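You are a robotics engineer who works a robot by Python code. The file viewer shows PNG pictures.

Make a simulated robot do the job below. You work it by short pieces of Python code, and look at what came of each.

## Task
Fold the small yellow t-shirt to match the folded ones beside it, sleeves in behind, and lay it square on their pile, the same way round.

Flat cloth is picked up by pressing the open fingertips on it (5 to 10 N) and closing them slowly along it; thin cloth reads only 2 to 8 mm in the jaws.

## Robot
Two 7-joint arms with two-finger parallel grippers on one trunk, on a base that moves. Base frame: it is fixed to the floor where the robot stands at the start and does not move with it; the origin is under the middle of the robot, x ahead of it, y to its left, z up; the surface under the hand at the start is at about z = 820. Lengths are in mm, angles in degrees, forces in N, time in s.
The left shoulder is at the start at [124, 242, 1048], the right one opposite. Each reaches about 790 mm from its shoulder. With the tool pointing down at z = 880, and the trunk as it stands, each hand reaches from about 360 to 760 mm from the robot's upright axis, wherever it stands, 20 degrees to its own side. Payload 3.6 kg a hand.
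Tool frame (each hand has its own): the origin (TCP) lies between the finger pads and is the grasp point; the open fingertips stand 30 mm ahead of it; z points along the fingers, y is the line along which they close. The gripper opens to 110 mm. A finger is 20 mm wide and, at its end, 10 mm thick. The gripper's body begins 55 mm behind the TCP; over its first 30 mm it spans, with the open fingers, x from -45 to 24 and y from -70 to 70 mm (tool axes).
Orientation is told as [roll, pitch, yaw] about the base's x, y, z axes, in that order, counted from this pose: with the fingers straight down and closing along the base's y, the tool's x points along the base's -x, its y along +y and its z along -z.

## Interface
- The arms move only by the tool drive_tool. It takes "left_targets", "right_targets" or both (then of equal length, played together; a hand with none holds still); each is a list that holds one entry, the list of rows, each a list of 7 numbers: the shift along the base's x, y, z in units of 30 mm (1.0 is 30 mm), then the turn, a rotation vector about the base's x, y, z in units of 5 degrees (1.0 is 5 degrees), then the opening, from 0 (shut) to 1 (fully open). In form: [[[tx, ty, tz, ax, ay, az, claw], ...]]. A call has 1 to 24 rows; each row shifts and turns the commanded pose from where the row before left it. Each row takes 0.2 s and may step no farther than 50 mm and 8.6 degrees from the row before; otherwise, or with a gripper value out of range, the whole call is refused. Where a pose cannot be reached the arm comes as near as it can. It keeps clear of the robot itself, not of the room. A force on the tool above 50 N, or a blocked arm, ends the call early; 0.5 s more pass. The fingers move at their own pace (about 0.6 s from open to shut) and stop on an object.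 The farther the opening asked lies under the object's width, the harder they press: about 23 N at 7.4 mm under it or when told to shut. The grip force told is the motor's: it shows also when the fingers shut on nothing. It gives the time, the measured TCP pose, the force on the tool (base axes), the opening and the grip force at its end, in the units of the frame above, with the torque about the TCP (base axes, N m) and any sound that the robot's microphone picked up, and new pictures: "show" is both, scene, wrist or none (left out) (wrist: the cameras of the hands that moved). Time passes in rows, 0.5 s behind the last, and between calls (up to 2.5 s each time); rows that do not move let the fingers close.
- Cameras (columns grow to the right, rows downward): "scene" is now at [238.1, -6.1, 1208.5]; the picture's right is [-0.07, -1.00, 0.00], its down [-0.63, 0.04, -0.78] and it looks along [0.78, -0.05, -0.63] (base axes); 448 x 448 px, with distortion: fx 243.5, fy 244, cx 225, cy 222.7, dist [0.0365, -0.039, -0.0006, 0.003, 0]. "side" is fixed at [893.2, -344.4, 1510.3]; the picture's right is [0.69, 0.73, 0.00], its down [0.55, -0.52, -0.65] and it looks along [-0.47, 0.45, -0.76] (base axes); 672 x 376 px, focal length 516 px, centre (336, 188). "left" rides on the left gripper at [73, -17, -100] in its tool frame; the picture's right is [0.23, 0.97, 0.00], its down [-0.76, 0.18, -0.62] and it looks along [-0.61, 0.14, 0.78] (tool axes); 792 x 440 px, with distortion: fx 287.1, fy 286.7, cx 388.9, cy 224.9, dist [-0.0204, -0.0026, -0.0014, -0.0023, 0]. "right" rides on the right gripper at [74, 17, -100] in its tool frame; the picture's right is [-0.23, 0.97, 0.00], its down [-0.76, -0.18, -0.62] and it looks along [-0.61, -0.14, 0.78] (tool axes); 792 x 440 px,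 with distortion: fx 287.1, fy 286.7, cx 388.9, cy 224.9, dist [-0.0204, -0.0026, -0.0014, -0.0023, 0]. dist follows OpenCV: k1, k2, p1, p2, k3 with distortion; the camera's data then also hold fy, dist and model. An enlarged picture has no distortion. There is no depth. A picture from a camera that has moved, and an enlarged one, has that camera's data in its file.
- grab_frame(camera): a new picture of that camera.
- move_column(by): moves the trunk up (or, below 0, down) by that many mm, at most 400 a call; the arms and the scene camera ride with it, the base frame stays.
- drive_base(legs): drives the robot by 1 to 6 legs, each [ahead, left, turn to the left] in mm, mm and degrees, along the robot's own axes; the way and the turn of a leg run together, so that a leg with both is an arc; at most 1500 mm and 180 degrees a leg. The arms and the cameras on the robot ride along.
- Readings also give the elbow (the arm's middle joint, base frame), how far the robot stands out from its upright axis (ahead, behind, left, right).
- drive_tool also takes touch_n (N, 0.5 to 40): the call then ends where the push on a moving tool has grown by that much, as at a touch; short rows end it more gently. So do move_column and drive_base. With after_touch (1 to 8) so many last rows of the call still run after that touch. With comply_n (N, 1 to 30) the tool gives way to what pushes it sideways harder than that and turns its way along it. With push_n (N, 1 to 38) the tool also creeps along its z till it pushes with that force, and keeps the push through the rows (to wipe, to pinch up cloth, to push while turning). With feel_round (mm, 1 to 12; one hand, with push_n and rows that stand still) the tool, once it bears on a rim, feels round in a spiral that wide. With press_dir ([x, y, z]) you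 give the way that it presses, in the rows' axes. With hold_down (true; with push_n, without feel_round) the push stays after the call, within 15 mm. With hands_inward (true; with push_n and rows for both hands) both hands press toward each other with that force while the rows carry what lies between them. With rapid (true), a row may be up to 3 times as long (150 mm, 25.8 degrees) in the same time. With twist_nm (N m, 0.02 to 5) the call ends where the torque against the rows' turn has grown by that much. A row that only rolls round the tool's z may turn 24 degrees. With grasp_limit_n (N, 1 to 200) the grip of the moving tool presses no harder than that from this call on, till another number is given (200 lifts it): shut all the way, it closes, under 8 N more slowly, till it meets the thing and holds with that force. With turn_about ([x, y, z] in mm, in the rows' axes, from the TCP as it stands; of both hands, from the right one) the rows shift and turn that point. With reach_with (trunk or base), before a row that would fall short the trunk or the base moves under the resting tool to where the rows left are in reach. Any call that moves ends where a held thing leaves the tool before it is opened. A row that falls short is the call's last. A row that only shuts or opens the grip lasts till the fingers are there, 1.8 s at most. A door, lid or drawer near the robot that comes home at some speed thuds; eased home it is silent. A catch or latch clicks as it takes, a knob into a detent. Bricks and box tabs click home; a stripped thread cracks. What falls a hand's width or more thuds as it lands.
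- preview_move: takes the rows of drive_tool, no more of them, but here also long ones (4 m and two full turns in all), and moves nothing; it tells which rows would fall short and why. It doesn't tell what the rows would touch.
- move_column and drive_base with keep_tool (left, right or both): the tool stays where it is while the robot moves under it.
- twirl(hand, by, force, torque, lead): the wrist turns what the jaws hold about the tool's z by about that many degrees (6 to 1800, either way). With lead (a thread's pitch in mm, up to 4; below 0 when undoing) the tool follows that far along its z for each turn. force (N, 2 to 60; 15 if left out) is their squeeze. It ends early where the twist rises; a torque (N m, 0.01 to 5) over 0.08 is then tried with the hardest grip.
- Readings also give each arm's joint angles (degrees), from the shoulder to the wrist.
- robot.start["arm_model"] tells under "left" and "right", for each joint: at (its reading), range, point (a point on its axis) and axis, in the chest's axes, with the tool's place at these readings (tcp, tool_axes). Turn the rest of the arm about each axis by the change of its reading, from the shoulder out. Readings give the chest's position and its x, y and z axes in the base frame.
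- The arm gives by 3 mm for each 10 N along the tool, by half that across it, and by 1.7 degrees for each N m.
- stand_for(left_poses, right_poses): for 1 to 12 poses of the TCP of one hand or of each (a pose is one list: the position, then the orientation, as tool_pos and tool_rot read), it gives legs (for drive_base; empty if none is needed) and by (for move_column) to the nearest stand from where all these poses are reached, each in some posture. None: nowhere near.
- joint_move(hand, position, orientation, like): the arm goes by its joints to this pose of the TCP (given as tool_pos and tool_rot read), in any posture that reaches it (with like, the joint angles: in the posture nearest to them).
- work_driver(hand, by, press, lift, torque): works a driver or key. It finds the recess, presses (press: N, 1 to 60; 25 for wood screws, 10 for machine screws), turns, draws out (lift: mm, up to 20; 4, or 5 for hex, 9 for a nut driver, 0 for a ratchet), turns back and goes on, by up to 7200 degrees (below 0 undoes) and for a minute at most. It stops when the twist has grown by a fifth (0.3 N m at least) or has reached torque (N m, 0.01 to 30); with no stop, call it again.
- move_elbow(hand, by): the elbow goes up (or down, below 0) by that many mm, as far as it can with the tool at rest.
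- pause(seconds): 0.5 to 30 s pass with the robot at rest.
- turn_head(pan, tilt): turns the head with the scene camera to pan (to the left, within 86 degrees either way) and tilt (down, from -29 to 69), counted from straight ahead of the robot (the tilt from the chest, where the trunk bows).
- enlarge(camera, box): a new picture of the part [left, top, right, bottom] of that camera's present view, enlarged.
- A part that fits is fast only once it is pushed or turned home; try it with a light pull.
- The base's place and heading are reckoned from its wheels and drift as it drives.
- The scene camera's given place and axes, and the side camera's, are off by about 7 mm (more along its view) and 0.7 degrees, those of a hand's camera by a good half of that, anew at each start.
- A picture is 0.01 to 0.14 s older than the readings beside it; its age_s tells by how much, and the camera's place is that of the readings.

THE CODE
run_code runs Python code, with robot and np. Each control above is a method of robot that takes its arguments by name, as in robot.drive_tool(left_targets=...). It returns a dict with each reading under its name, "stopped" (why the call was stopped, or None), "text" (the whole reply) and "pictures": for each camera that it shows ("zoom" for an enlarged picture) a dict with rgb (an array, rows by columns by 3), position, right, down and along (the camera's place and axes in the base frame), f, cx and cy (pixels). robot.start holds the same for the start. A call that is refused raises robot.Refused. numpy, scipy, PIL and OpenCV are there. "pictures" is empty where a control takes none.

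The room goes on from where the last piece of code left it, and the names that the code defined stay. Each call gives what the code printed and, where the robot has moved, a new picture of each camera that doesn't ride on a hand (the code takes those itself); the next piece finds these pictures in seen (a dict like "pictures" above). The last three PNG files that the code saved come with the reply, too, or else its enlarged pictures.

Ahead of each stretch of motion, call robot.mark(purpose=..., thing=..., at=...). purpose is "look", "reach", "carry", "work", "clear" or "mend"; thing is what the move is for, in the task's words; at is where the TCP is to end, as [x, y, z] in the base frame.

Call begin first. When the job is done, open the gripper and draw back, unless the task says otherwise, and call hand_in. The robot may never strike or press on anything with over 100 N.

Request:
begin()

```text
The code runs in /workdir/runs/start0.
clock: 0.0
left_tool_pos: [456.6, 126.4, 1070.3]
left_tool_rot: [-0.3, -0.2, 0.1]
left_wrist_force: [0.0, 0.0, 0.0]
left_ft_torque: [0.0, 0.0, 0.0]
left_finger_gap: 109.9
left_grip_force: 0.1
left_joint angles: [147.9, 33.3, -100.2, 105.5, 163.7, -114.4, 108.2]
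left_elbow: [336.8, 389.0, 1225.0]
right_tool_pos: [476.3, -166.8, 1110.5]
right_tool_rot: [0.1, -0.1, 0.2]
right_wrist_force: [0.0, 0.0, 0.0]
right_ft_torque: [0.0, 0.0, 0.0]
right_finger_gap: 109.9
right_grip_force: 0.1
right_joint angles: [148.1, 36.4, -97.2, 97.7, -100.9, 128.6, -163.1]
right_elbow: [329.1, -404.0, 1221.0]
trunk travel left (down, up): [-166.0, 597.0]
robot x, y, heading: [-2.4, -1.0, 0.2]
stands out: [530.0, 270.0, 450.0, 470.0]
chest position: [105.7, -0.0, 1053.3]
chest axes: [[0.9563, 0.0, -0.2925], [0.0, 1.0, 0.0], [0.2925, 0.0, 0.9563]]
head pan, tilt: [-3.8, 38.8]
at 0 s; pictures: scene, side
```

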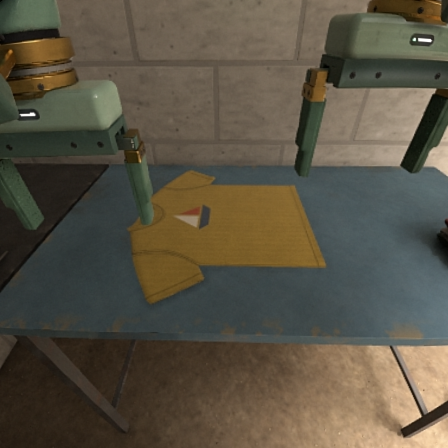

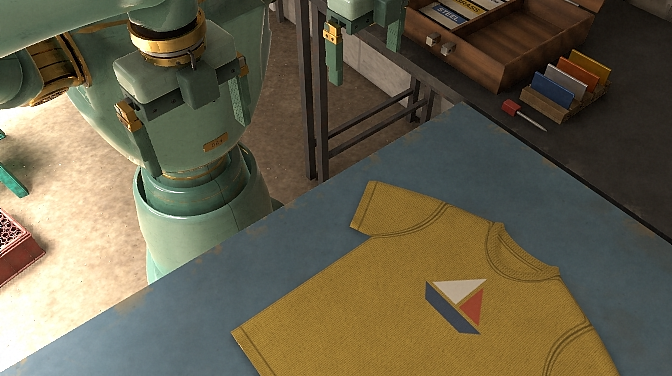

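```python
import os, json
from PIL import Image
print(robot.start.keys())
print(robot.start['text'])
print(robot.start['arm_model'])
def save(p,name,scale=1):
    im=Image.fromarray(p['rgb'])
    if scale!=1: im=im.resize((int(im.width*scale),int(im.height*scale)),Image.LANCZOS)
    im.save(name)
for c in ['left','right']:
    r=robot.grab_frame(camera=c)
    p=r['pictures'][c]
    print({k:v for k,v in p.items() if k!='rgb'})
    save(p,c+'.png')
r=robot.grab_frame(camera='scene'); p=r['pictures']['scene']; print({k:v for k,v in p.items() if k!='rgb'}); save(p,'scene.png',2)
S0=p
```

```text
dict_keys(['stopped', 'text', 'clock', 'left_tool_pos', 'left_tool_rot', 'left_wrist_force', 'left_ft_torque', 'left_finger_gap', 'left_grip_force', 'left_joint angles', 'left_elbow', 'right_tool_pos', 'right_tool_rot', 'right_wrist_force', 'right_ft_torque', 'right_finger_gap', 'right_grip_force', 'right_joint angles', 'right_elbow', 'trunk travel left (down, up)', 'robot x, y, heading', 'stands out', 'chest position', 'chest axes', 'head pan, tilt', 'pictures', 'arm_model'])
clock: 0.0
left_tool_pos: [456.6, 126.4, 1070.3]
left_tool_rot: [-0.3, -0.2, 0.1]
left_wrist_force: [0.0, 0.0, 0.0]
left_ft_torque: [0.0, 0.0, 0.0]
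left_finger_gap: 109.9
left_grip_force: 0.1
left_joint angles: [147.9, 33.3, -100.2, 105.5, 163.7, -114.4, 108.2]
left_elbow: [336.8, 389.0, 1225.0]
right_tool_pos: [476.3, -166.8, 1110.5]
right_tool_rot: [0.1, -0.1, 0.2]
right_wrist_force: [0.0, 0.0, 0.0]
right_ft_torque: [0.0, 0.0, 0.0]
right_finger_gap: 109.9
right_grip_force: 0.1
right_joint angles: [148.1, 36.4, -97.2, 97.7, -100.9, 128.6, -163.1]
right_elbow: [329.1, -404.0, 1221.0]
trunk travel left (down, up): [-166.0, 597.0]
robot x, y, heading: [-2.4, -1.0, 0.2]
stands out: [530.0, 270.0, 450.0, 470.0]
chest position: [105.7, -0.0, 1053.3]
chest axes: [[0.9563, 0.0, -0.2925], [0.0, 1.0, 0.0], [0.2925, 0.0, 0.9563]]
head pan, tilt: [-3.8, 38.8]
{'left': {'at': [147.88, 33.3, -100.19, 105.52, 163.7, -114.4, 108.2], 'range': [[-66.0, 170.0], [-23.0, 147.0], [-147.0, 147.0], [2.0, 144.0], [-164.0, 164.0], [-164.0, 164.0], [-172.0, 172.0]], 'point': [[19.2, 173.7, 0.1], [19.2, 241.7, 0.1], [60.8, 293.1, 66.4], [170.5, 389.0, 231.7], [214.2, 311.4, 269.3], [273.4, 127.5, 300.8], [289.7, 127.2, 248.3]], 'axis': [[0.0, -1.0, 0.0], [-0.8473, 0.0, 0.5311], [-0.4439, -0.549, -0.7082], [0.7824, 0.1479, -0.605], [-0.3022, 0.9395, -0.1612], [-0.9338, 0.2719, 0.2327], [-0.2961, 0.0052, 0.9551]], 'slides': [False, False, False, False, False, False, False], 'tcp': [329.6, 126.5, 119.4], 'tool_axes': [[-0.9552, -0.0014, -0.2961], [0.0002, 1.0, -0.0054], [0.2961, -0.0052, -0.9551]]}, 'right': {'at': [148.12, 36.41, -97.2, 97.65, -100.93, 128.6, -163.14], 'range': [[-66.0, 170.0], [-23.0, 147.0], [-147.0, 147.0], [2.0, 144.0], [-164.0, 164.0], [-164.0, 164.0], [-172.0, 172.0]], 'point': [[19.2, -173.7, 0.1], [19.2, -241.7, 0.1], [59.0, -297.3, 64.1], [163.9, -403.6, 226.1], [210.7, -337.5, 278.8], [280.6, -167.0, 345.2], [296.8, -166.9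, 292.7]], 'axis': [[0.0, -1.0, 0.0], [0.8495, 0.0, -0.5276], [0.4246, -0.5936, 0.6836], [-0.8035, 0.1009, 0.5867], [0.3569, 0.8704, 0.3392], [-0.0946, 0.8286, -0.5519], [0.2955, 0.0011, -0.9553]], 'slides': [False, False, False, False, False, False, False], 'tcp': [336.7, -166.8, 163.7], 'tool_axes': [[-0.9553, -0.0028, -0.2955], [-0.003, 1.0, 0.0002], [0.2955, 0.0011, -0.9553]]}}
{'position': array([ 382. ,  109.9, 1169.5]), 'right': array([-0.2291,  0.9734, -0.0055]), 'down': array([0.7595, 0.1824, 0.6243]), 'along': array([ 0.6087,  0.1388, -0.7811]), 'f': 287.1, 'cx': 388.9, 'cy': 224.9, 'fy': 286.7, 'dist': array([-0.0204, -0.0026, -0.0014, -0.0023,  0.    ]), 'model': 'radial', 'age_s': 0.099}
{'position': array([ 402.3, -149.4, 1211.3]), 'right': array([0.2238, 0.9747, 0.0014]), 'down': array([ 0.761 , -0.1757,  0.6246]), 'along': array([ 0.609 , -0.1386, -0.7809]), 'f': 287.1, 'cx': 388.9, 'cy': 224.9, 'fy': 286.7, 'dist': array([-0.0204, -0.0026, -0.0014, -0.0023,  0.    ]), 'model': 'radial', 'age_s': 0.097}
{'position': array([ 238.1,   -6.1, 1208.5]), 'right': array([-0.0662, -0.9978,  0.    ]), 'down': array([-0.6256,  0.0415, -0.779 ]), 'along': array([ 0.7773, -0.0516, -0.627 ]), 'f': 243.5, 'cx': 225.0, 'cy': 222.7, 'fy': 244.0, 'dist': array([ 0.0365, -0.039 , -0.0006,  0.003 ,  0.    ]), 'model': 'radial', 'age_s': 0.111}
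at 0 s; pictures: left.png, right.png, scene.png
```

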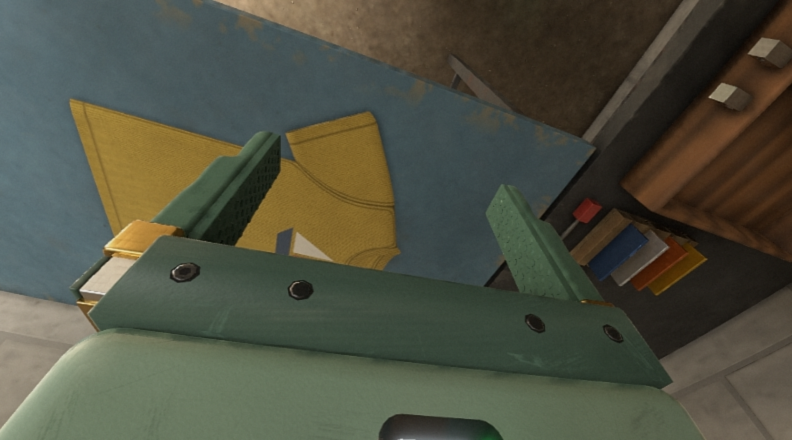

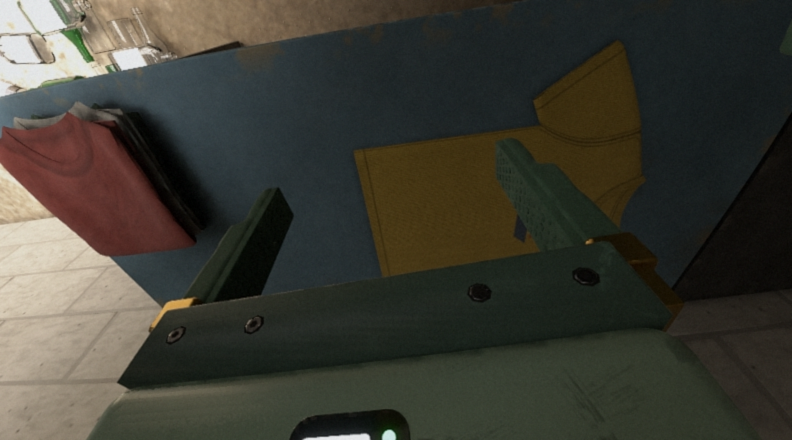

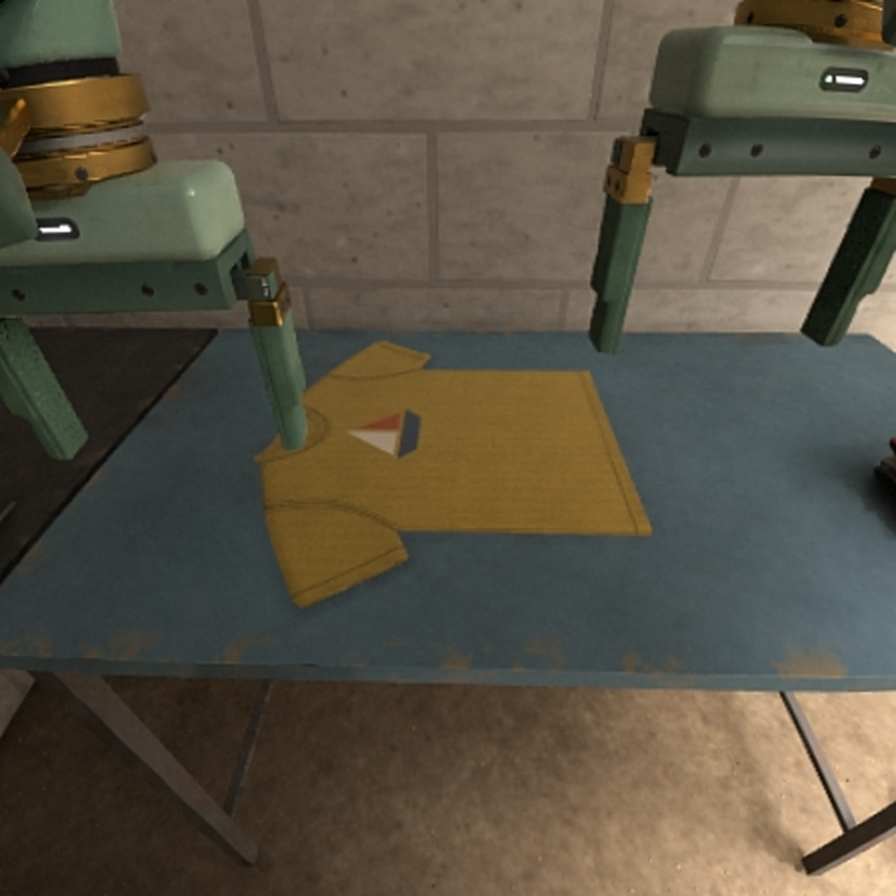

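```python
Z={}
r=robot.enlarge(camera='right',box=[0,70,240,290]); Z['r_pile']=r['pictures']['zoom']; save(Z['r_pile'],'z1.png')
print({k:v for k,v in Z['r_pile'].items() if k!='rgb'}, Z['r_pile']['rgb'].shape)
r=robot.enlarge(camera='scene',box=[110,150,340,320]); Z['s_shirt']=r['pictures']['zoom']; save(Z['s_shirt'],'z2.png')
print({k:v for k,v in Z['s_shirt'].items() if k!='rgb'}, Z['s_shirt']['rgb'].shape)
R0=robot.grab_frame(camera='right')['pictures']['right']
L0=robot.grab_frame(camera='left')['pictures']['left']
D0=robot.grab_frame(camera='side')['pictures']['side']
robot.mark(purpose='look',thing='pile of folded shirts',at=[476,-167,1110])
r=robot.turn_head(pan=-48,tilt=36)
S1=r['pictures']['scene']; save(S1,'scene.png',2)
print(r['text'])
```

```text
{'position': array([ 402.3, -149.4, 1211.3]), 'right': array([0.2238, 0.9747, 0.0014]), 'down': array([ 0.761 , -0.1757,  0.6246]), 'along': array([ 0.609 , -0.1386, -0.7809]), 'f': 544.4, 'cx': 855.8, 'cy': 309.1, 'age_s': 0.097} (441, 792, 3)
{'position': array([ 238.1,   -6.1, 1208.5]), 'right': array([-0.0662, -0.9978,  0.    ]), 'down': array([-0.6256,  0.0415, -0.779 ]), 'along': array([ 0.7773, -0.0516, -0.627 ]), 'f': 477.3, 'cx': 224.9, 'cy': 200.0, 'age_s': 0.111} (448, 448, 3)
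clock: 1.5
left_tool_pos: [457.0, 126.5, 1070.3]
left_tool_rot: [-0.3, -0.1, 0.1]
left_wrist_force: [0.2, -0.2, 0.2]
left_ft_torque: [0.02, 0.02, 0.01]
left_finger_gap: 109.9
left_grip_force: 0.1
left_joint angles: [147.9, 33.3, -100.2, 105.4, 163.7, -114.4, 108.2]
left_elbow: [336.8, 389.0, 1225.0]
right_tool_pos: [476.0, -166.8, 1111.0]
right_tool_rot: [0.1, -0.1, 0.2]
right_wrist_force: [0.0, 0.1, 0.0]
right_ft_torque: [-0.01, 0.0, 0.0]
right_finger_gap: 109.9
right_grip_force: 0.1
right_joint angles: [148.2, 36.4, -97.2, 97.6, -100.9, 128.7, -163.2]
right_elbow: [327.9, -404.0, 1222.1]
trunk travel left (down, up): [-166.0, 597.0]
robot x, y, heading: [-2.4, -1.0, 0.2]
stands out: [530.0, 270.0, 450.0, 470.0]
chest position: [105.7, -0.0, 1053.3]
chest axes: [[0.9563, 0.0, -0.2925], [0.0, 1.0, 0.0], [0.2925, 0.0, 0.9563]]
head pan, tilt: [-48.0, 36.0]
at 2 s; pictures: scene, side, z1.png, z2.png, scene.png
```

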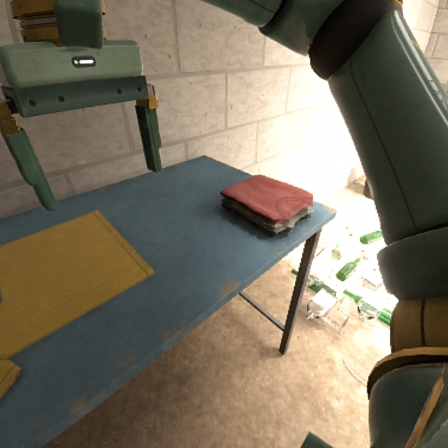

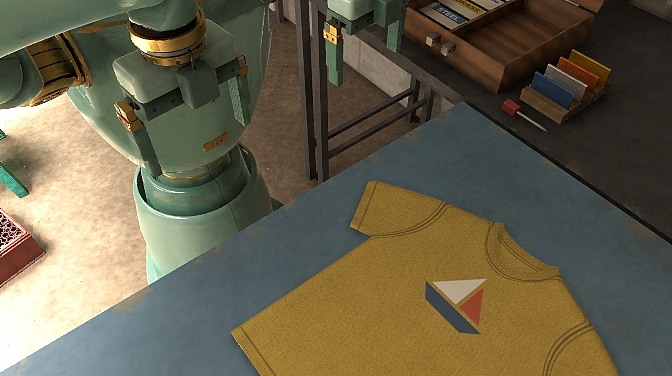

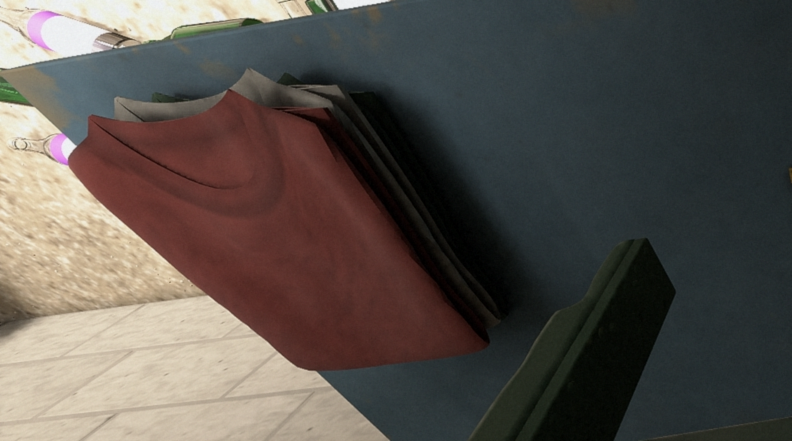

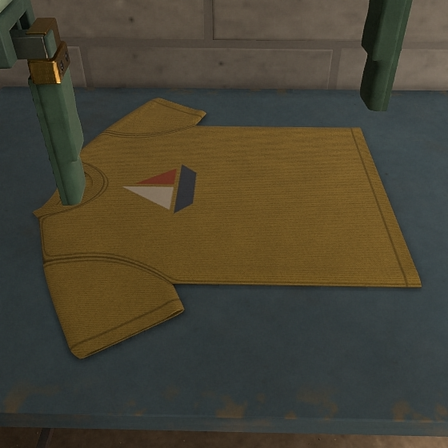

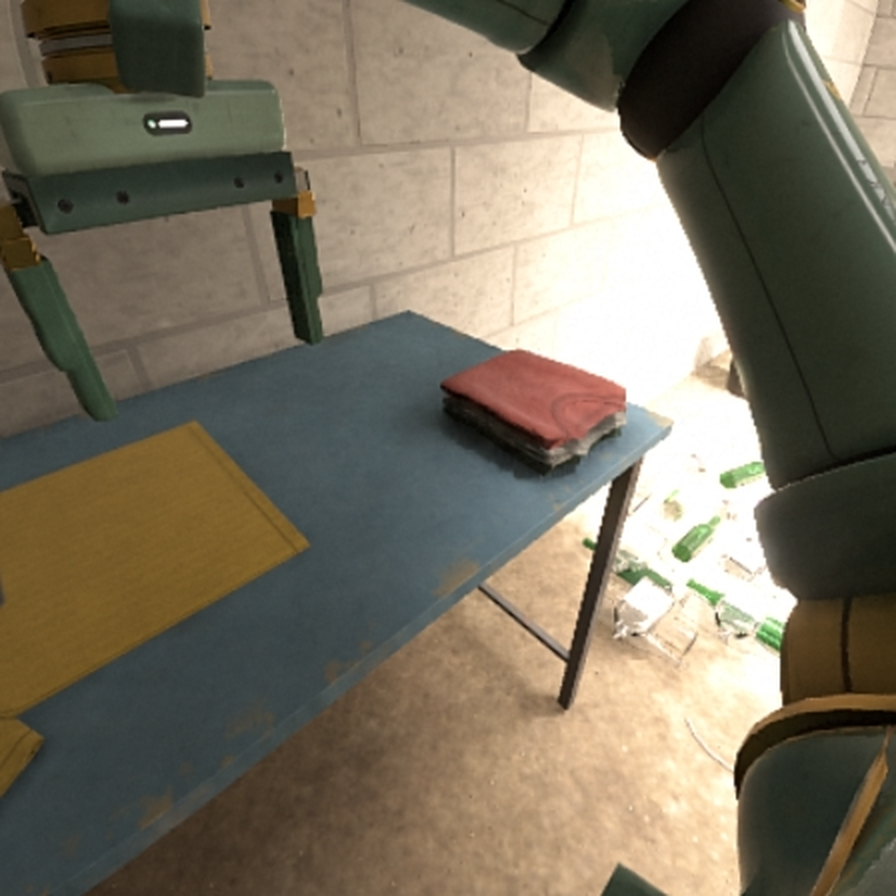

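```python
import cv2
def Kof(p):
    return np.array([[p['f'],0,p['cx']],[0,p.get('fy',p['f']),p['cy']],[0,0,1.]]), np.array(p.get('dist',np.zeros(5)),float)
def Rof(p): return np.array([p['right'],p['down'],p['along']],float)
def ray(p,u,v):
    K,d=Kof(p); n=cv2.undistortPointsIter(np.array([[[u,v]]],float),K,d,None,None,(3,100,1e-9))[0,0]
    return Rof(p).T@np.array([n[0],n[1],1.])
def onz(p,u,v,z):
    d=ray(p,u,v); o=np.array(p['position'],float); return o+d*(z-o[2])/d[2]
def proj(p,P):
    P=np.atleast_2d(np.array(P,float)); K,d=Kof(p); c=(P-p['position'])@Rof(p).T
    x=c[:,0]/c[:,2]; y=c[:,1]/c[:,2]; r2=x*x+y*y
    k=1+d[0]*r2+d[1]*r2**2+d[4]*r2**3
    xd=x*k+2*d[2]*x*y+d[3]*(r2+2*x*x); yd=y*k+d[2]*(r2+2*y*y)+2*d[3]*x*y
    uv=np.c_[K[0,0]*xd+K[0,2],K[1,1]*yd+K[1,2]]
    uv[(c[:,2]<=0)|(r2>3.2)]=-1000
    return uv
def tri(obs):
    A=np.zeros((3,3));b=np.zeros(3)
    for p,u,v in obs:
        d=ray(p,u,v);d/=np.linalg.norm(d);M=np.eye(3)-np.outer(d,d);A+=M;b+=M@p['position']
    X=np.linalg.solve(A,b)
    return X,[np.round(proj(p,X)[0]-[u,v],1) for p,u,v in obs]
def top(p,name,z=820,xr=(380,1060),yr=(-820,420),s=1.0,grid=50,gain=1.0):
    # picture up = +x, picture right = -y
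    xs=np.arange(xr[1],xr[0],-1/s); ys=np.arange(yr[1],yr[0],-1/s)
    Y,X=np.meshgrid(ys,xs); uv=proj(p,np.c_[X.ravel(),Y.ravel(),np.full(X.size,z)]).astype(np.float32)
    im=cv2.remap(p['rgb'],uv[:,0].reshape(X.shape),uv[:,1].reshape(X.shape),cv2.INTER_CUBIC)
    im=np.clip(im.astype(float)*gain,0,255).astype(np.uint8)
    if grid:
        ov=im.copy()
        for x in range(int(np.ceil(xr[0]/grid))*grid,xr[1],grid):
            r_=int(round((xr[1]-x)*s)); cv2.line(ov,(0,r_),(im.shape[1],r_),(255,255,255),1)
        for y in range(int(np.ceil(yr[0]/grid))*grid,yr[1],grid):
            c_=int(round((yr[1]-y)*s)); cv2.line(ov,(c_,0),(c_,im.shape[0]),(255,255,255),1)
        im=cv2.addWeighted(im,.78,ov,.22,0)
        for x in range(int(np.ceil(xr[0]/grid))*grid,xr[1],grid):
            cv2.putText(im,str(x),(2,int((xr[1]-x)*s)-2),0,.38,(255,255,255),1,cv2.LINE_AA)
        for y in range(int(np.ceil(yr[0]/grid))*grid,yr[1],grid):
            cv2.putText(im,str(y),(int((yr[1]-y)*s)+1,11),0,.38,(255,255,255),1,cv2.LINE_AA)
    if name: Image.fromarray(im).save(name)
    return im
r=robot.enlarge(camera='scene',box=[212,155,324,255]); Z['s_pile']=r['pictures']['zoom']; save(Z['s_pile'],'z1.png',2)
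top(S0,'t0.png',gain=1.4,xr=(380,1100),yr=(-400,450),s=1.3)
top(R0,'t1.png',gain=1.8,xr=(380,1100),yr=(-900,450))
```

```text
at 2 s; pictures: z1.png, t0.png, t1.png
```

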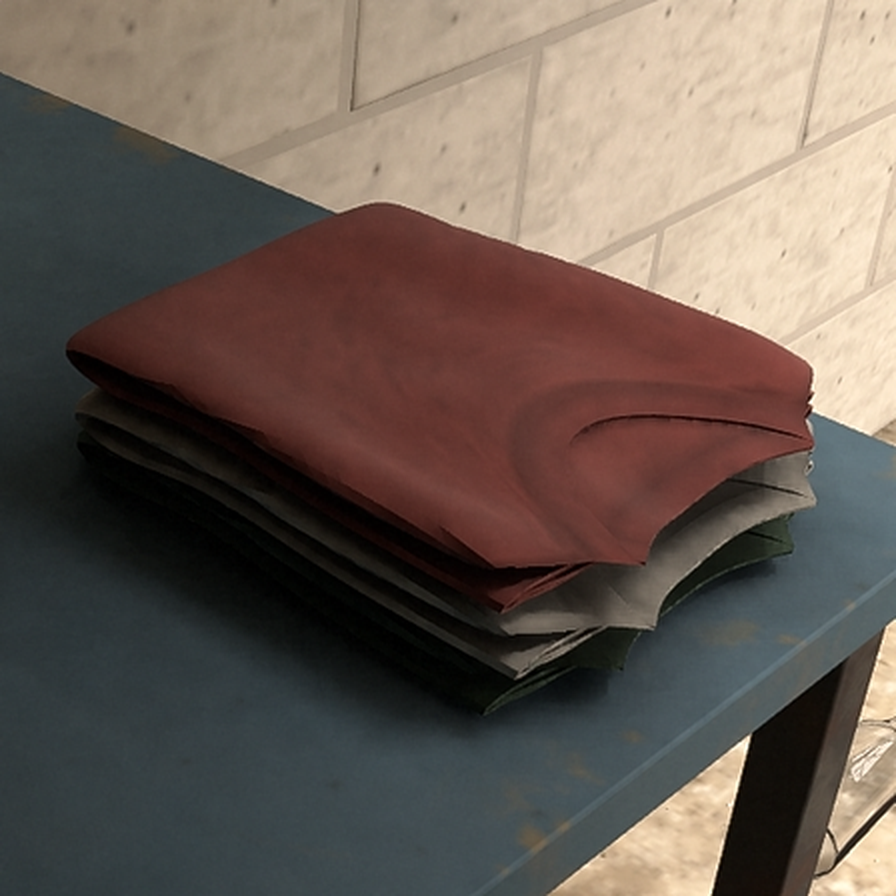

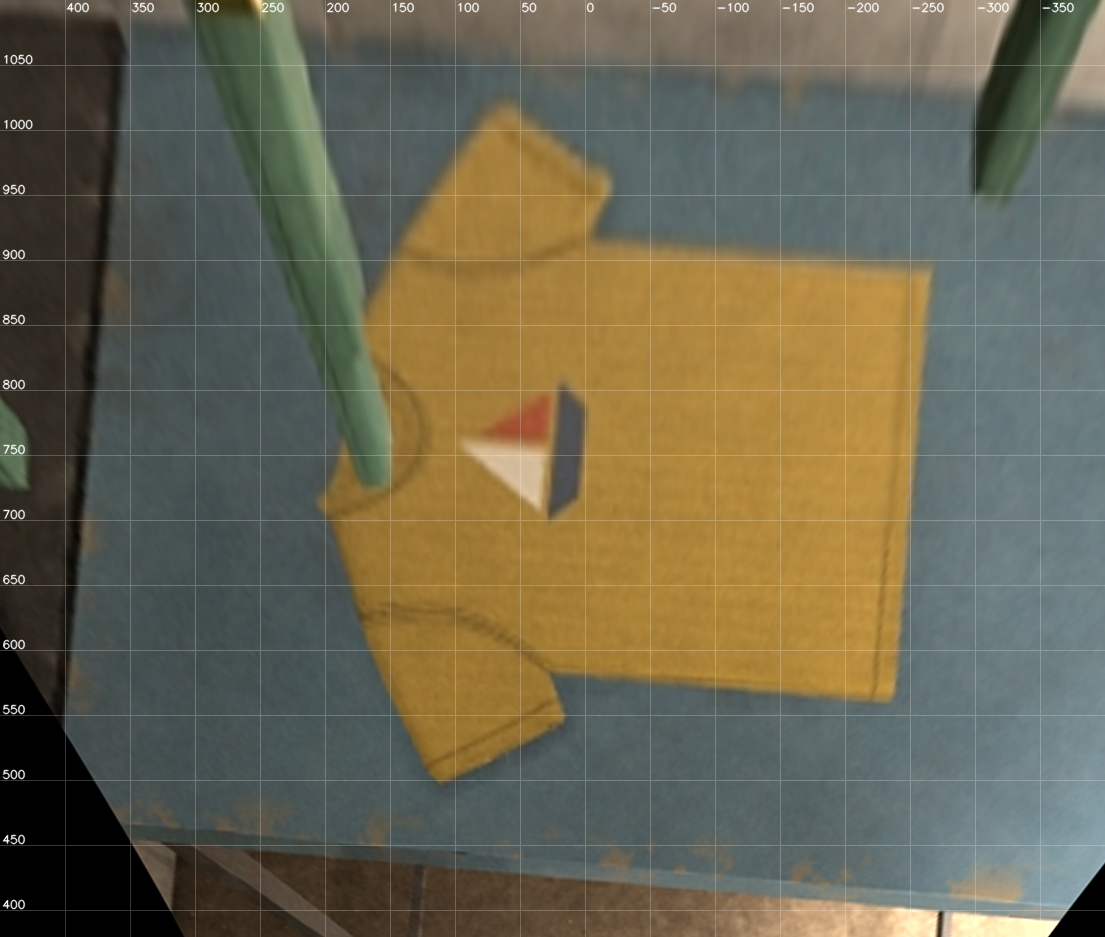

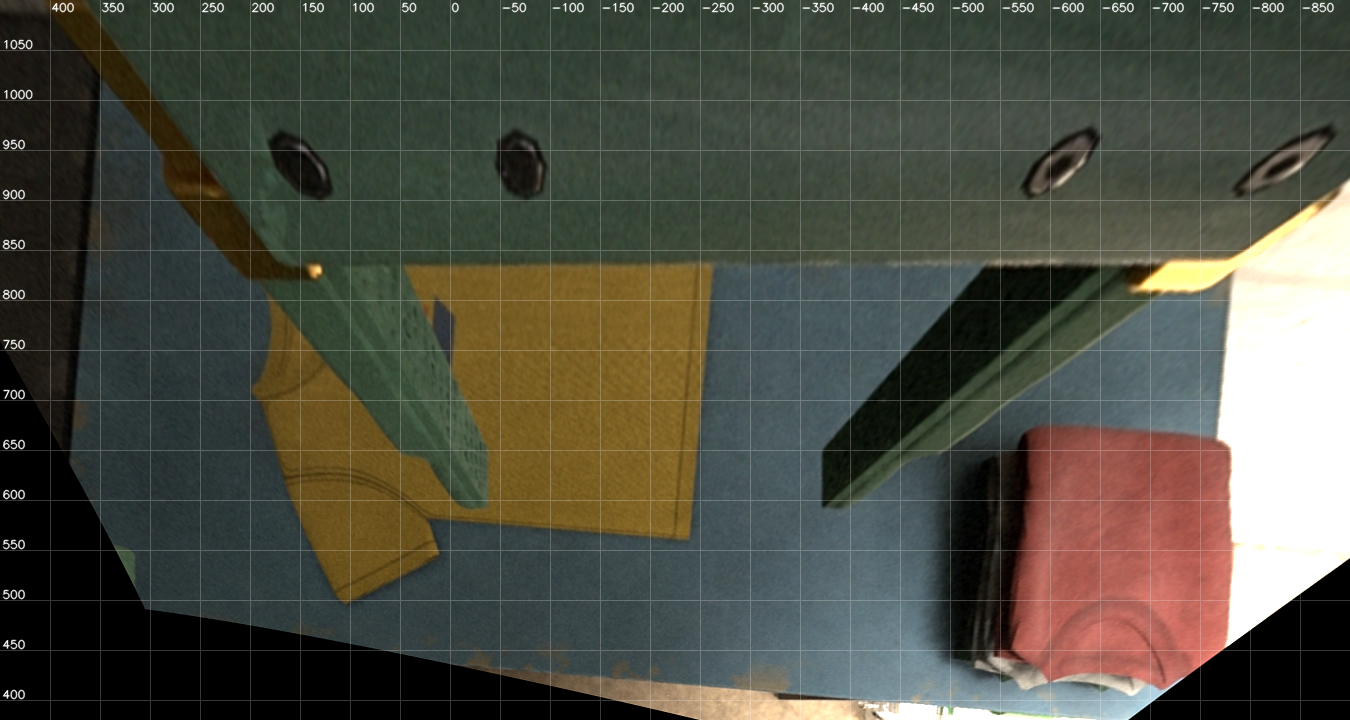

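```python
for i,b in enumerate([[450,205,600,305],[335,165,465,255],[215,305,325,375]]):
    r=robot.enlarge(camera='side',box=b); Z['d%d'%i]=r['pictures']['zoom']; save(Z['d%d'%i],'z%d.png'%i,1.5)
```

```text
at 2 s; pictures: z0.png, z1.png, z2.png
```

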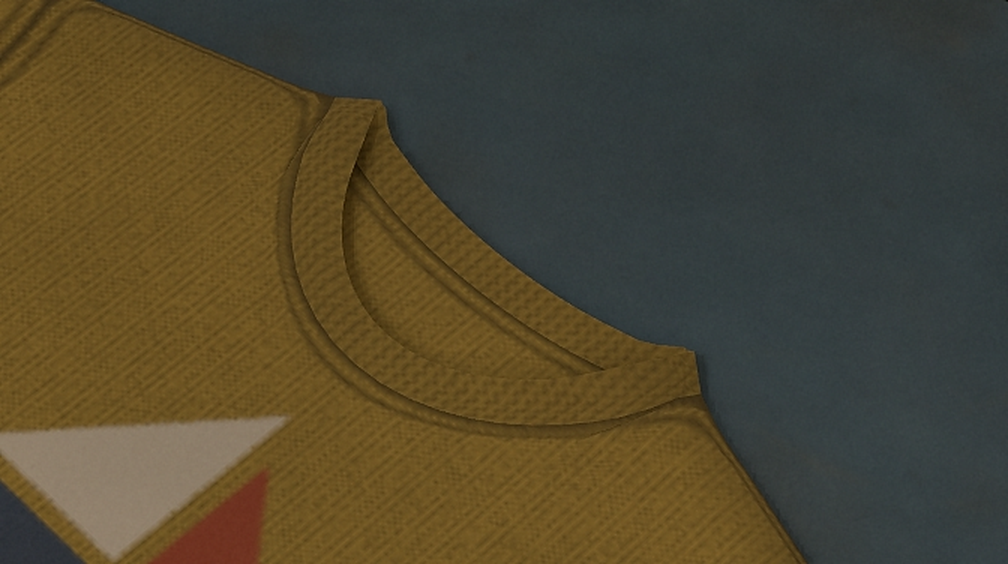

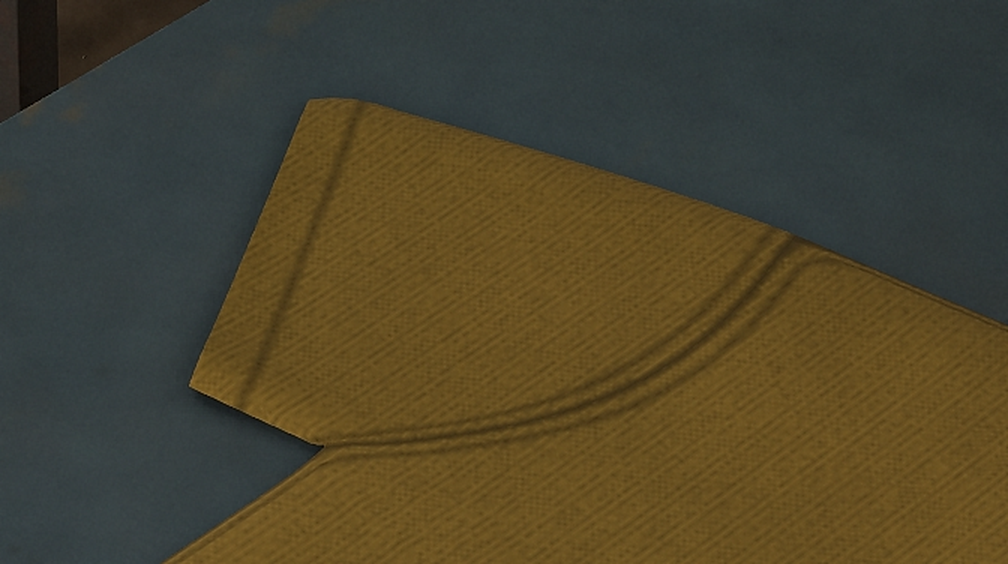

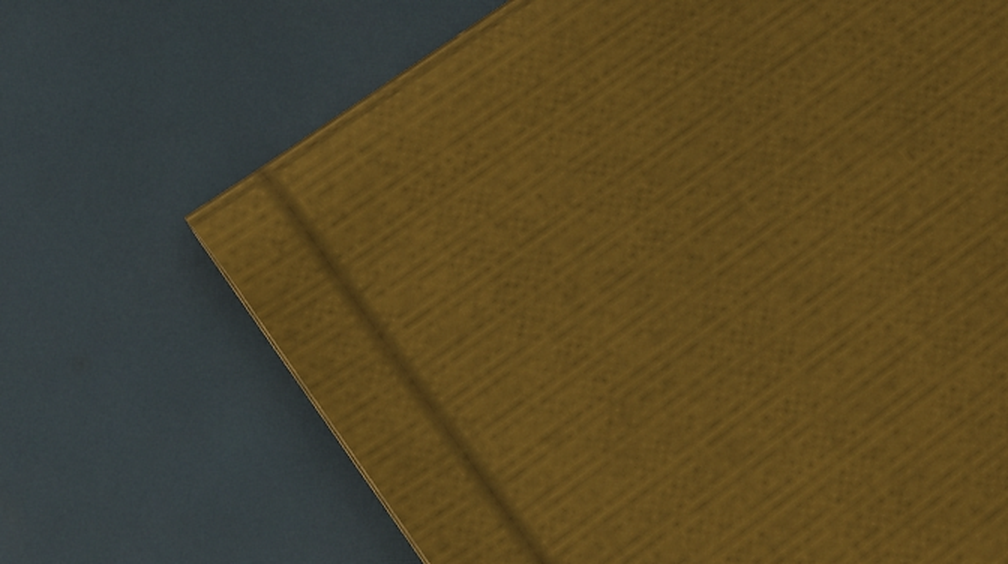

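```python
np.set_printoptions(precision=1,suppress=True,linewidth=160)
print('hem',tri([(Z['d2'],186/1.5,218/1.5),(Z['s_shirt'],421,287),(R0,355,150),(L0,70,99)]))
print('cuffl',tri([(Z['d1'],190/1.5,386/1.5),(Z['s_shirt'],184,309),(R0,534,101),(L0,287,133)]))
for n,pp in dict(hem=[(Z['d2'],186/1.5,218/1.5),(Z['s_shirt'],421,287),(R0,355,150),(L0,70,99)],cuffl=[(Z['d1'],190/1.5,386/1.5),(Z['s_shirt'],184,309),(R0,534,101),(L0,287,133)],
   cufft=[(Z['d1'],308/1.5,100/1.5),(Z['s_shirt'],82,358),(R0,617,41),(L0,370,112)],neckn=[(Z['d0'],382/1.5,100/1.5),(Z['s_shirt'],33,213),(R0,646,180),(L0,399,251)],
   neckf=[(Z['d0'],694/1.5,351/1.5)],armpit=[(Z['d1'],323/1.5,446/1.5),(Z['s_shirt'],175,283)],sh=[(Z['d1'],785/1.5,232/1.5),(Z['s_shirt'],44,263)],
   hemf=[(Z['s_shirt'],360,128)],armpitf=[(Z['s_shirt'],199,125)],cufftf=[(Z['s_shirt'],158,98)],cufflf=[(Z['s_shirt'],206,113)]).items():
    print(n,[onz(p,u,v,823) for p,u,v in pp])
sp,rp=Z['s_pile'],Z['r_pile']
for n,a,b in [('neckL',(643,565),(231,89)),('neckR',(812,447),(91,115)),('shL',(493,567),(318,124)),('farL',(67,348),(489,343)),('farR',(378,203),(305,369)),('shR',(812,368),(70,160)),('grey neckL',(655,629),(249,68)),('grey neckR',(816,505),(116,97)),('green hemL',(486,713),(378,93))]:
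    print(n,tri([(sp,a[0]/2,a[1]/2),(rp,*b)]), onz(sp,a[0]/2,a[1]/2,872), onz(rp,*b,872))
top(sp,'t0.png',z=872,xr=(380,700),yr=(-780,-460),s=2.5,gain=1.3,grid=20)
top(rp,'t1.png',z=872,xr=(380,700),yr=(-780,-460),s=2.5,gain=1.3,grid=20)
top(S1,'t2.png',z=820,xr=(300,1100),yr=(-900,100),s=1,gain=1.0)
```

```text
hem (array([ 557.4, -234.2,  823.6]), [array([-5.3, -0.2]), array([ 0.5, -0.8]), array([-0.2, -1.6]), array([2. , 2.4])])
cuffl (array([543.5,  14.9, 823.6]), [array([-4.2,  6.4]), array([-0.2,  0.6]), array([ 2.8, -2.9]), array([-1.1,  2.8])])
hem [array([ 558.2, -233.1,  823. ]), array([ 557. , -233.7,  823. ]), array([ 560.1, -234.8,  823. ]), array([ 555.2, -236.1,  823. ])]
cuffl [array([542.1,  18.6, 823. ]), array([544.7,  14.7, 823. ]), array([546.7,  11.8, 823. ]), array([539.9,  16. , 823. ])]
cufft [array([493.5, 112.8, 823. ]), array([495.1, 107.6, 823. ]), array([497.4, 103.6, 823. ]), array([491.4, 110.9, 823. ])]
neckn [array([710.9, 208.9, 823. ]), array([706.1, 202.5, 823. ]), array([708.7, 197.5, 823. ]), array([702.4, 200.6, 823. ])]
neckf [array([819.6, 199.2, 823. ])]
armpit [array([579.5,  30.2, 823. ]), array([579.6,  24.2, 823. ])]
sh [array([616.5, 173.1, 823. ]), array([618.3, 169.3, 823. ])]
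hemf [array([ 883.5, -263.6,  823. ])]
armpitf [array([909.8,  -9.1, 823. ])]
cufftf [array([1008.4,   60.4,  823. ])]
cufflf [array([948.6, -21.7, 823. ])]
neckL (array([ 417.3, -550.6,  861.4]), [array([-0.2,  0.2]), array([-0.4,  0. ])]) [ 411.1 -536.3  872. ] [ 416.9 -538.3  872. ]
neckR (array([ 410.5, -653.4,  860.2]), [array([ 0.3, -0.5]), array([ 0.7, -0.1])]) [ 403.7 -633.1  872. ] [ 410.2 -637.1  872. ]
shL (array([ 446.8, -509.9,  867.7]), [array([-0.6,  0.6]), array([-1.1,  0.1])]) [ 444.  -505.2  872. ] [ 446.4 -504.8  872. ]
farL (array([ 637.1, -524.5,  866.4]), [array([-0.7,  0.6]), array([-0.9,  0.3])]) [ 630.4 -518.1  872. ] [ 633.2 -517.6  872. ]
farR (array([ 630. , -707.8,  862.8]), [array([ 0.1, -0.2]), array([ 0.2, -0. ])]) [ 618.7 -690.5  872. ] [ 624.  -693.4  872. ]
shR (array([ 430.2, -690. ,  867.3]), [array([-0.3,  0.4]), array([-1. ,  0.1])]) [ 427.3 -682.1  872. ] [ 429.9 -682.   872. ]
grey neckL (array([ 410.2, -552.8,  838.9]), [array([-0.1,  0.1]), array([-0.2, -0. ])]) [ 392.4 -510.2  872. ] [ 409.5 -516.9  872. ]
grey neckR (array([ 405.5, -657.1,  837.1]), [array([ 0.5, -0.6]), array([ 1. , -0.1])]) [ 387.1 -601.7  872. ] [ 405.1 -610.6  872. ]
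green hemL (array([ 445.2, -514.2,  807.4]), [array([-2.1,  2. ]), array([-3.4,  0.1])]) [ 407.6 -445.6  872. ] [ 438.7 -453.9  872. ]
at 2 s; pictures: t0.png, t1.png, t2.png
```

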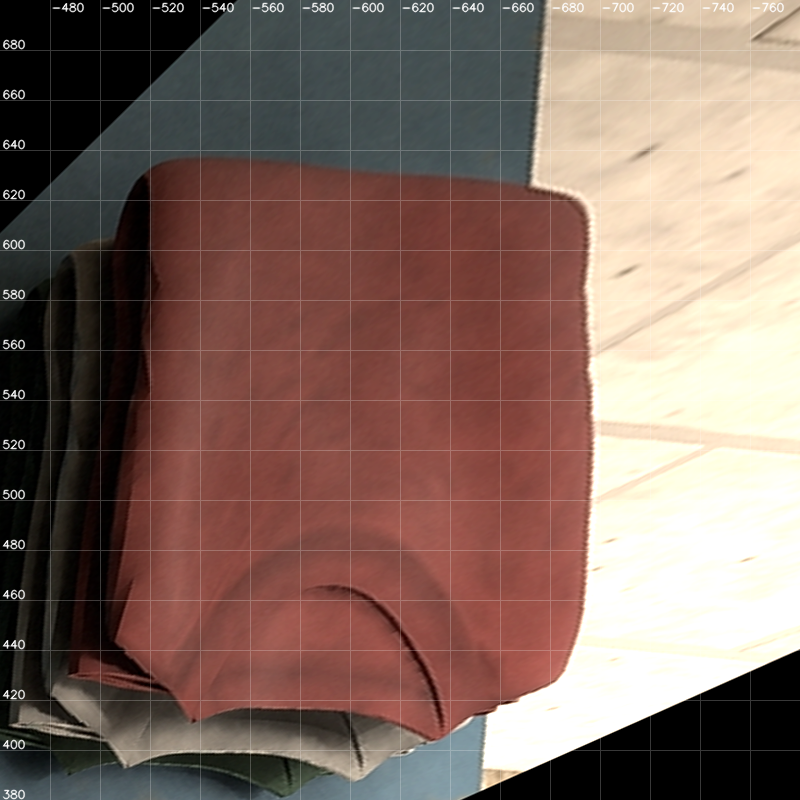

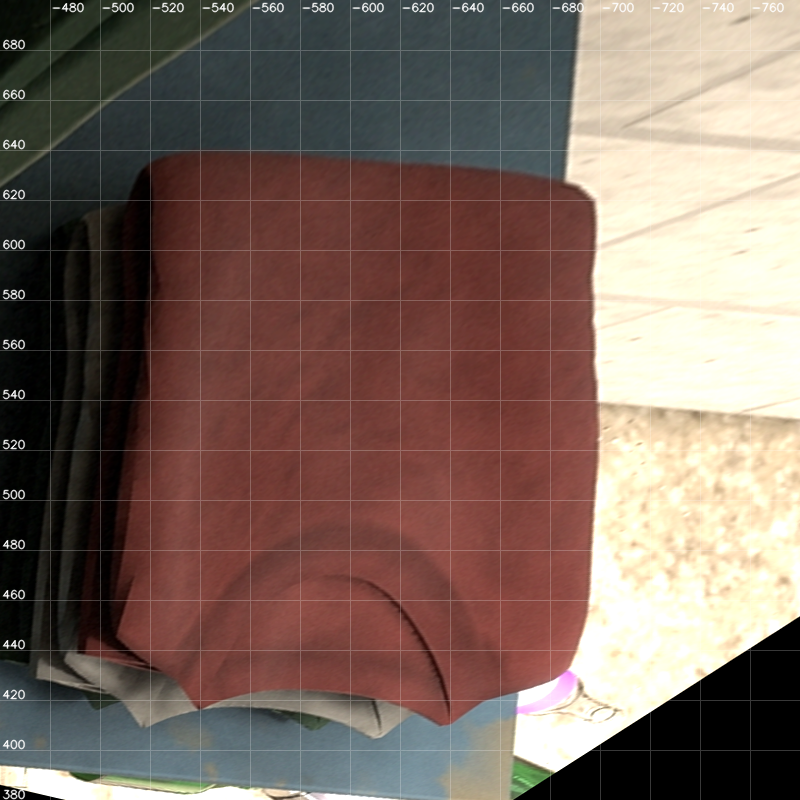

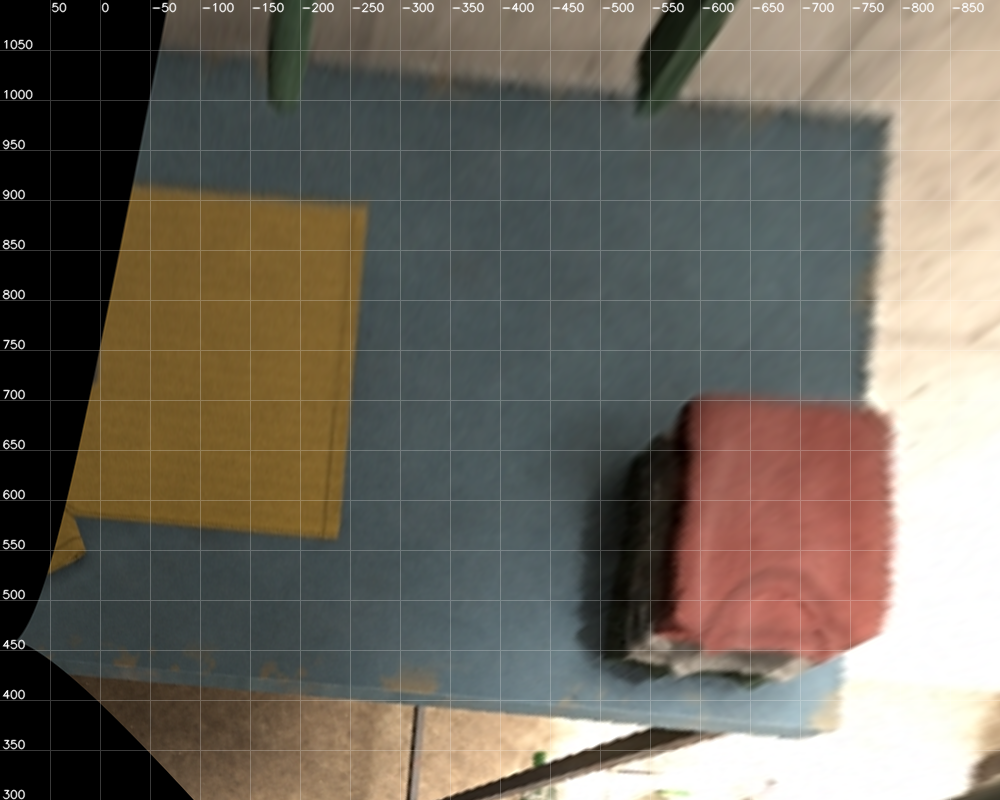

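```python
from scipy.spatial.transform import Rotation as Rot, Slerp
R0T=np.diag([-1.,1,-1])
def RM(rpy): return Rot.from_euler('xyz',rpy,degrees=True).as_matrix()@R0T
def RPY(R): return Rot.from_matrix(R@R0T).as_euler('xyz',degrees=True)
def rv(v): return Rot.from_rotvec(np.radians(np.array(v,float))).as_matrix()
O=np.array([720.5,-249.]); ang=np.radians(-5.2); V=np.array([np.cos(ang),np.sin(ang)]); U=np.array([-np.sin(ang),np.cos(ang)])
def uv2(u,v): return O+u*U+v*V
for n,p in dict(cufft=(494.5,108.5),cuffl=(543.5,15),armpit=(579.5,27),sh=(617,171),neckn=(707,202),neckf=(816,194),hemn=(557.5,-234),hemf=(883.5,-263.6),cufftf=(1008,60)).items():
    d=np.array(p)-O; print(n,round(d@U),round(d@V))
gl=uv2(412,88); gr=uv2(20,88); print(gl,gr)
for yl in (-95,85):
  for yr in (-95,85):
    try:
        r=robot.stand_for(left_poses=[[*gl,851,0,0,yl]],right_poses=[[*gr,851,0,0,yr]]); print(yl,yr,r['text'])
    except Exception as e: print(e)
last=robot.pause.__doc__
print(last)
```

```text
cufft 336 -257
cuffl 247 -200
armpit 262 -165
sh 409 -141
neckn 448 -54
neckf 450 55
hemn 0 -164
hemf 0 164
cufftf 334 258
[845.5 153.3] [ 810.  -237.1]
-95 -95 legs: [[300.0, 0.0, 0.0]]
by: 100.0
-95 85 legs: [[300.0, 0.0, 0.0]]
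by: 100.0
85 -95 legs: [[300.0, 0.0, 0.0]]
by: 100.0
85 85 legs: [[300.0, 0.0, 0.0]]
by: 100.0
None
at 2 s; pictures: scene, side
```

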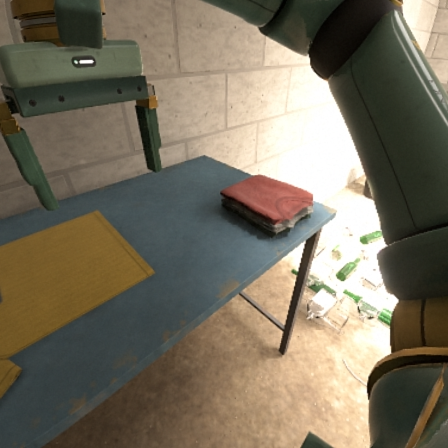

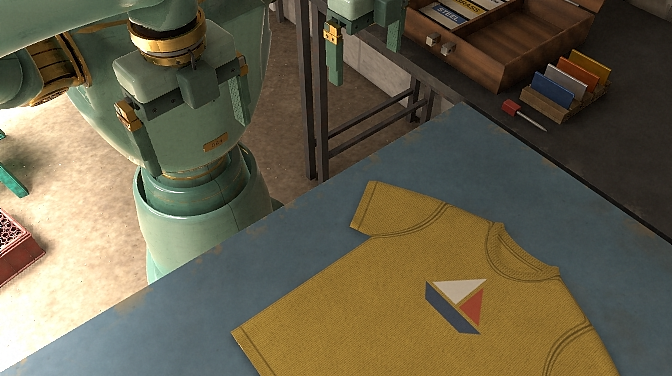

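```python
AM=robot.start['arm_model']
ST=robot.grab_frame(camera='side')
print(ST.keys())
def fkc(h,q):
    m=AM[h]; R=np.eye(3); t=np.zeros(3); pts=[]
    for i in range(7):
        p=np.array(m['point'][i]); a=np.array(m['axis'][i]); pts.append(R@p+t)
        Ri=rv(a/np.linalg.norm(a)*(q[i]-m['at'][i])); t=R@(p-Ri@p)+t; R=R@Ri
    return R@np.array(m['tcp'])+t, R@np.array(m['tool_axes']).T, np.array(pts)
st=robot.start
CP=np.array(st['chest position']); CA=np.array(st['chest axes']).T
for h in ('left','right'):
    p,R,pts=fkc(h,st[h+'_joint angles']); print(h,CP+CA@p,RPY(CA@R)); print((CA@pts.T).T+CP)
def rows_between(p0,R0_,p1,R1_,c,n=1):
    d=(np.array(p1,float)-p0)/n/30; w=Rot.from_matrix(R1_@R0_.T).as_rotvec(degrees=True)/n/5
    return [[*d,*w,c] for _ in range(n)]
def prev(st,L=None,Rr=None,off=(0,0,0),short=True):
    kw={}
    for h,W in (('left',L),('right',Rr)):
        if W is None: continue
        p=np.array(st[h+'_tool_pos'],float); R=RM(st[h+'_tool_rot']); rows=[]
        for (p1,R1) in W:
            p1=np.array(p1,float)-off
            rows+=rows_between(p,R,p1,R1,0.5); p,R=p1,R1
        kw[h+'_targets']=[[[float(x) for x in r] for r in rows]]
    r=robot.preview_move(**kw); return r['text']
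for dx in (120,180):
  for yl,yr in ((-95,85),(85,-95)):
    print(dx,yl,yr,prev(st,[([*gl,930],RM([0,0,yl])),([*gl,851],RM([0,0,yl]))],[([*gr,930],RM([0,0,yr])),([*gr,851],RM([0,0,yr]))],off=(dx,-40,0)))
```

```text
dict_keys(['stopped', 'text', 'taken', 'pictures'])
left [ 455.9  126.5 1071.2] [-0.3 -0.2  0.1]
[[ 124.1  173.7 1047.8]
 [ 124.1  241.7 1047.8]
 [ 183.2  293.1 1099. ]
 [ 336.5  389.  1225.1]
 [ 389.3  311.4 1248.3]
 [ 455.2  127.5 1261.1]
 [ 455.4  127.2 1206.1]]
right [ 475.3 -166.7 1111.1] [ 0.  -0.1  0.2]
[[ 124.1 -173.7 1047.8]
 [ 124.1 -241.7 1047.8]
 [ 180.9 -297.3 1097.3]
 [ 328.7 -403.6 1221.5]
 [ 388.8 -337.4 1258.2]
 [ 474.9 -166.8 1301.1]
 [ 475.  -166.7 1246.1]]
120 -95 85 left hand would fall short: row 1 (row 1: the arm is stretched; short by 4.0 mm and 1.0 degrees; another posture of the arm reaches the last pose; with reach_with the robot looks for a place from which the rows are in reach)
right hand would fall short: row 1, 2 (row 1: joint 7 at its end (1 is at the shoulder); short by 249.0 mm and 76.0 degrees; another posture of the arm reaches the last pose; with reach_with the robot looks for a place from which the rows are in reach)
120 85 -95 left hand would fall short: row 1 (row 1: the arm is stretched; short by 4.0 mm and 1.0 degrees; another posture of the arm reaches the last pose; with reach_with the robot looks for a place from which the rows are in reach)
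180 -95 85 right hand would fall short: row 1, 2 (row 1: joint 7 at its end (1 is at the shoulder); short by 209.0 mm and 75.0 degrees; another posture of the arm reaches the last pose; with reach_with the robot looks for a place from which the rows are in reach)
180 85 -95 every row is in reach
at 2 s; pictures: scene, side
```

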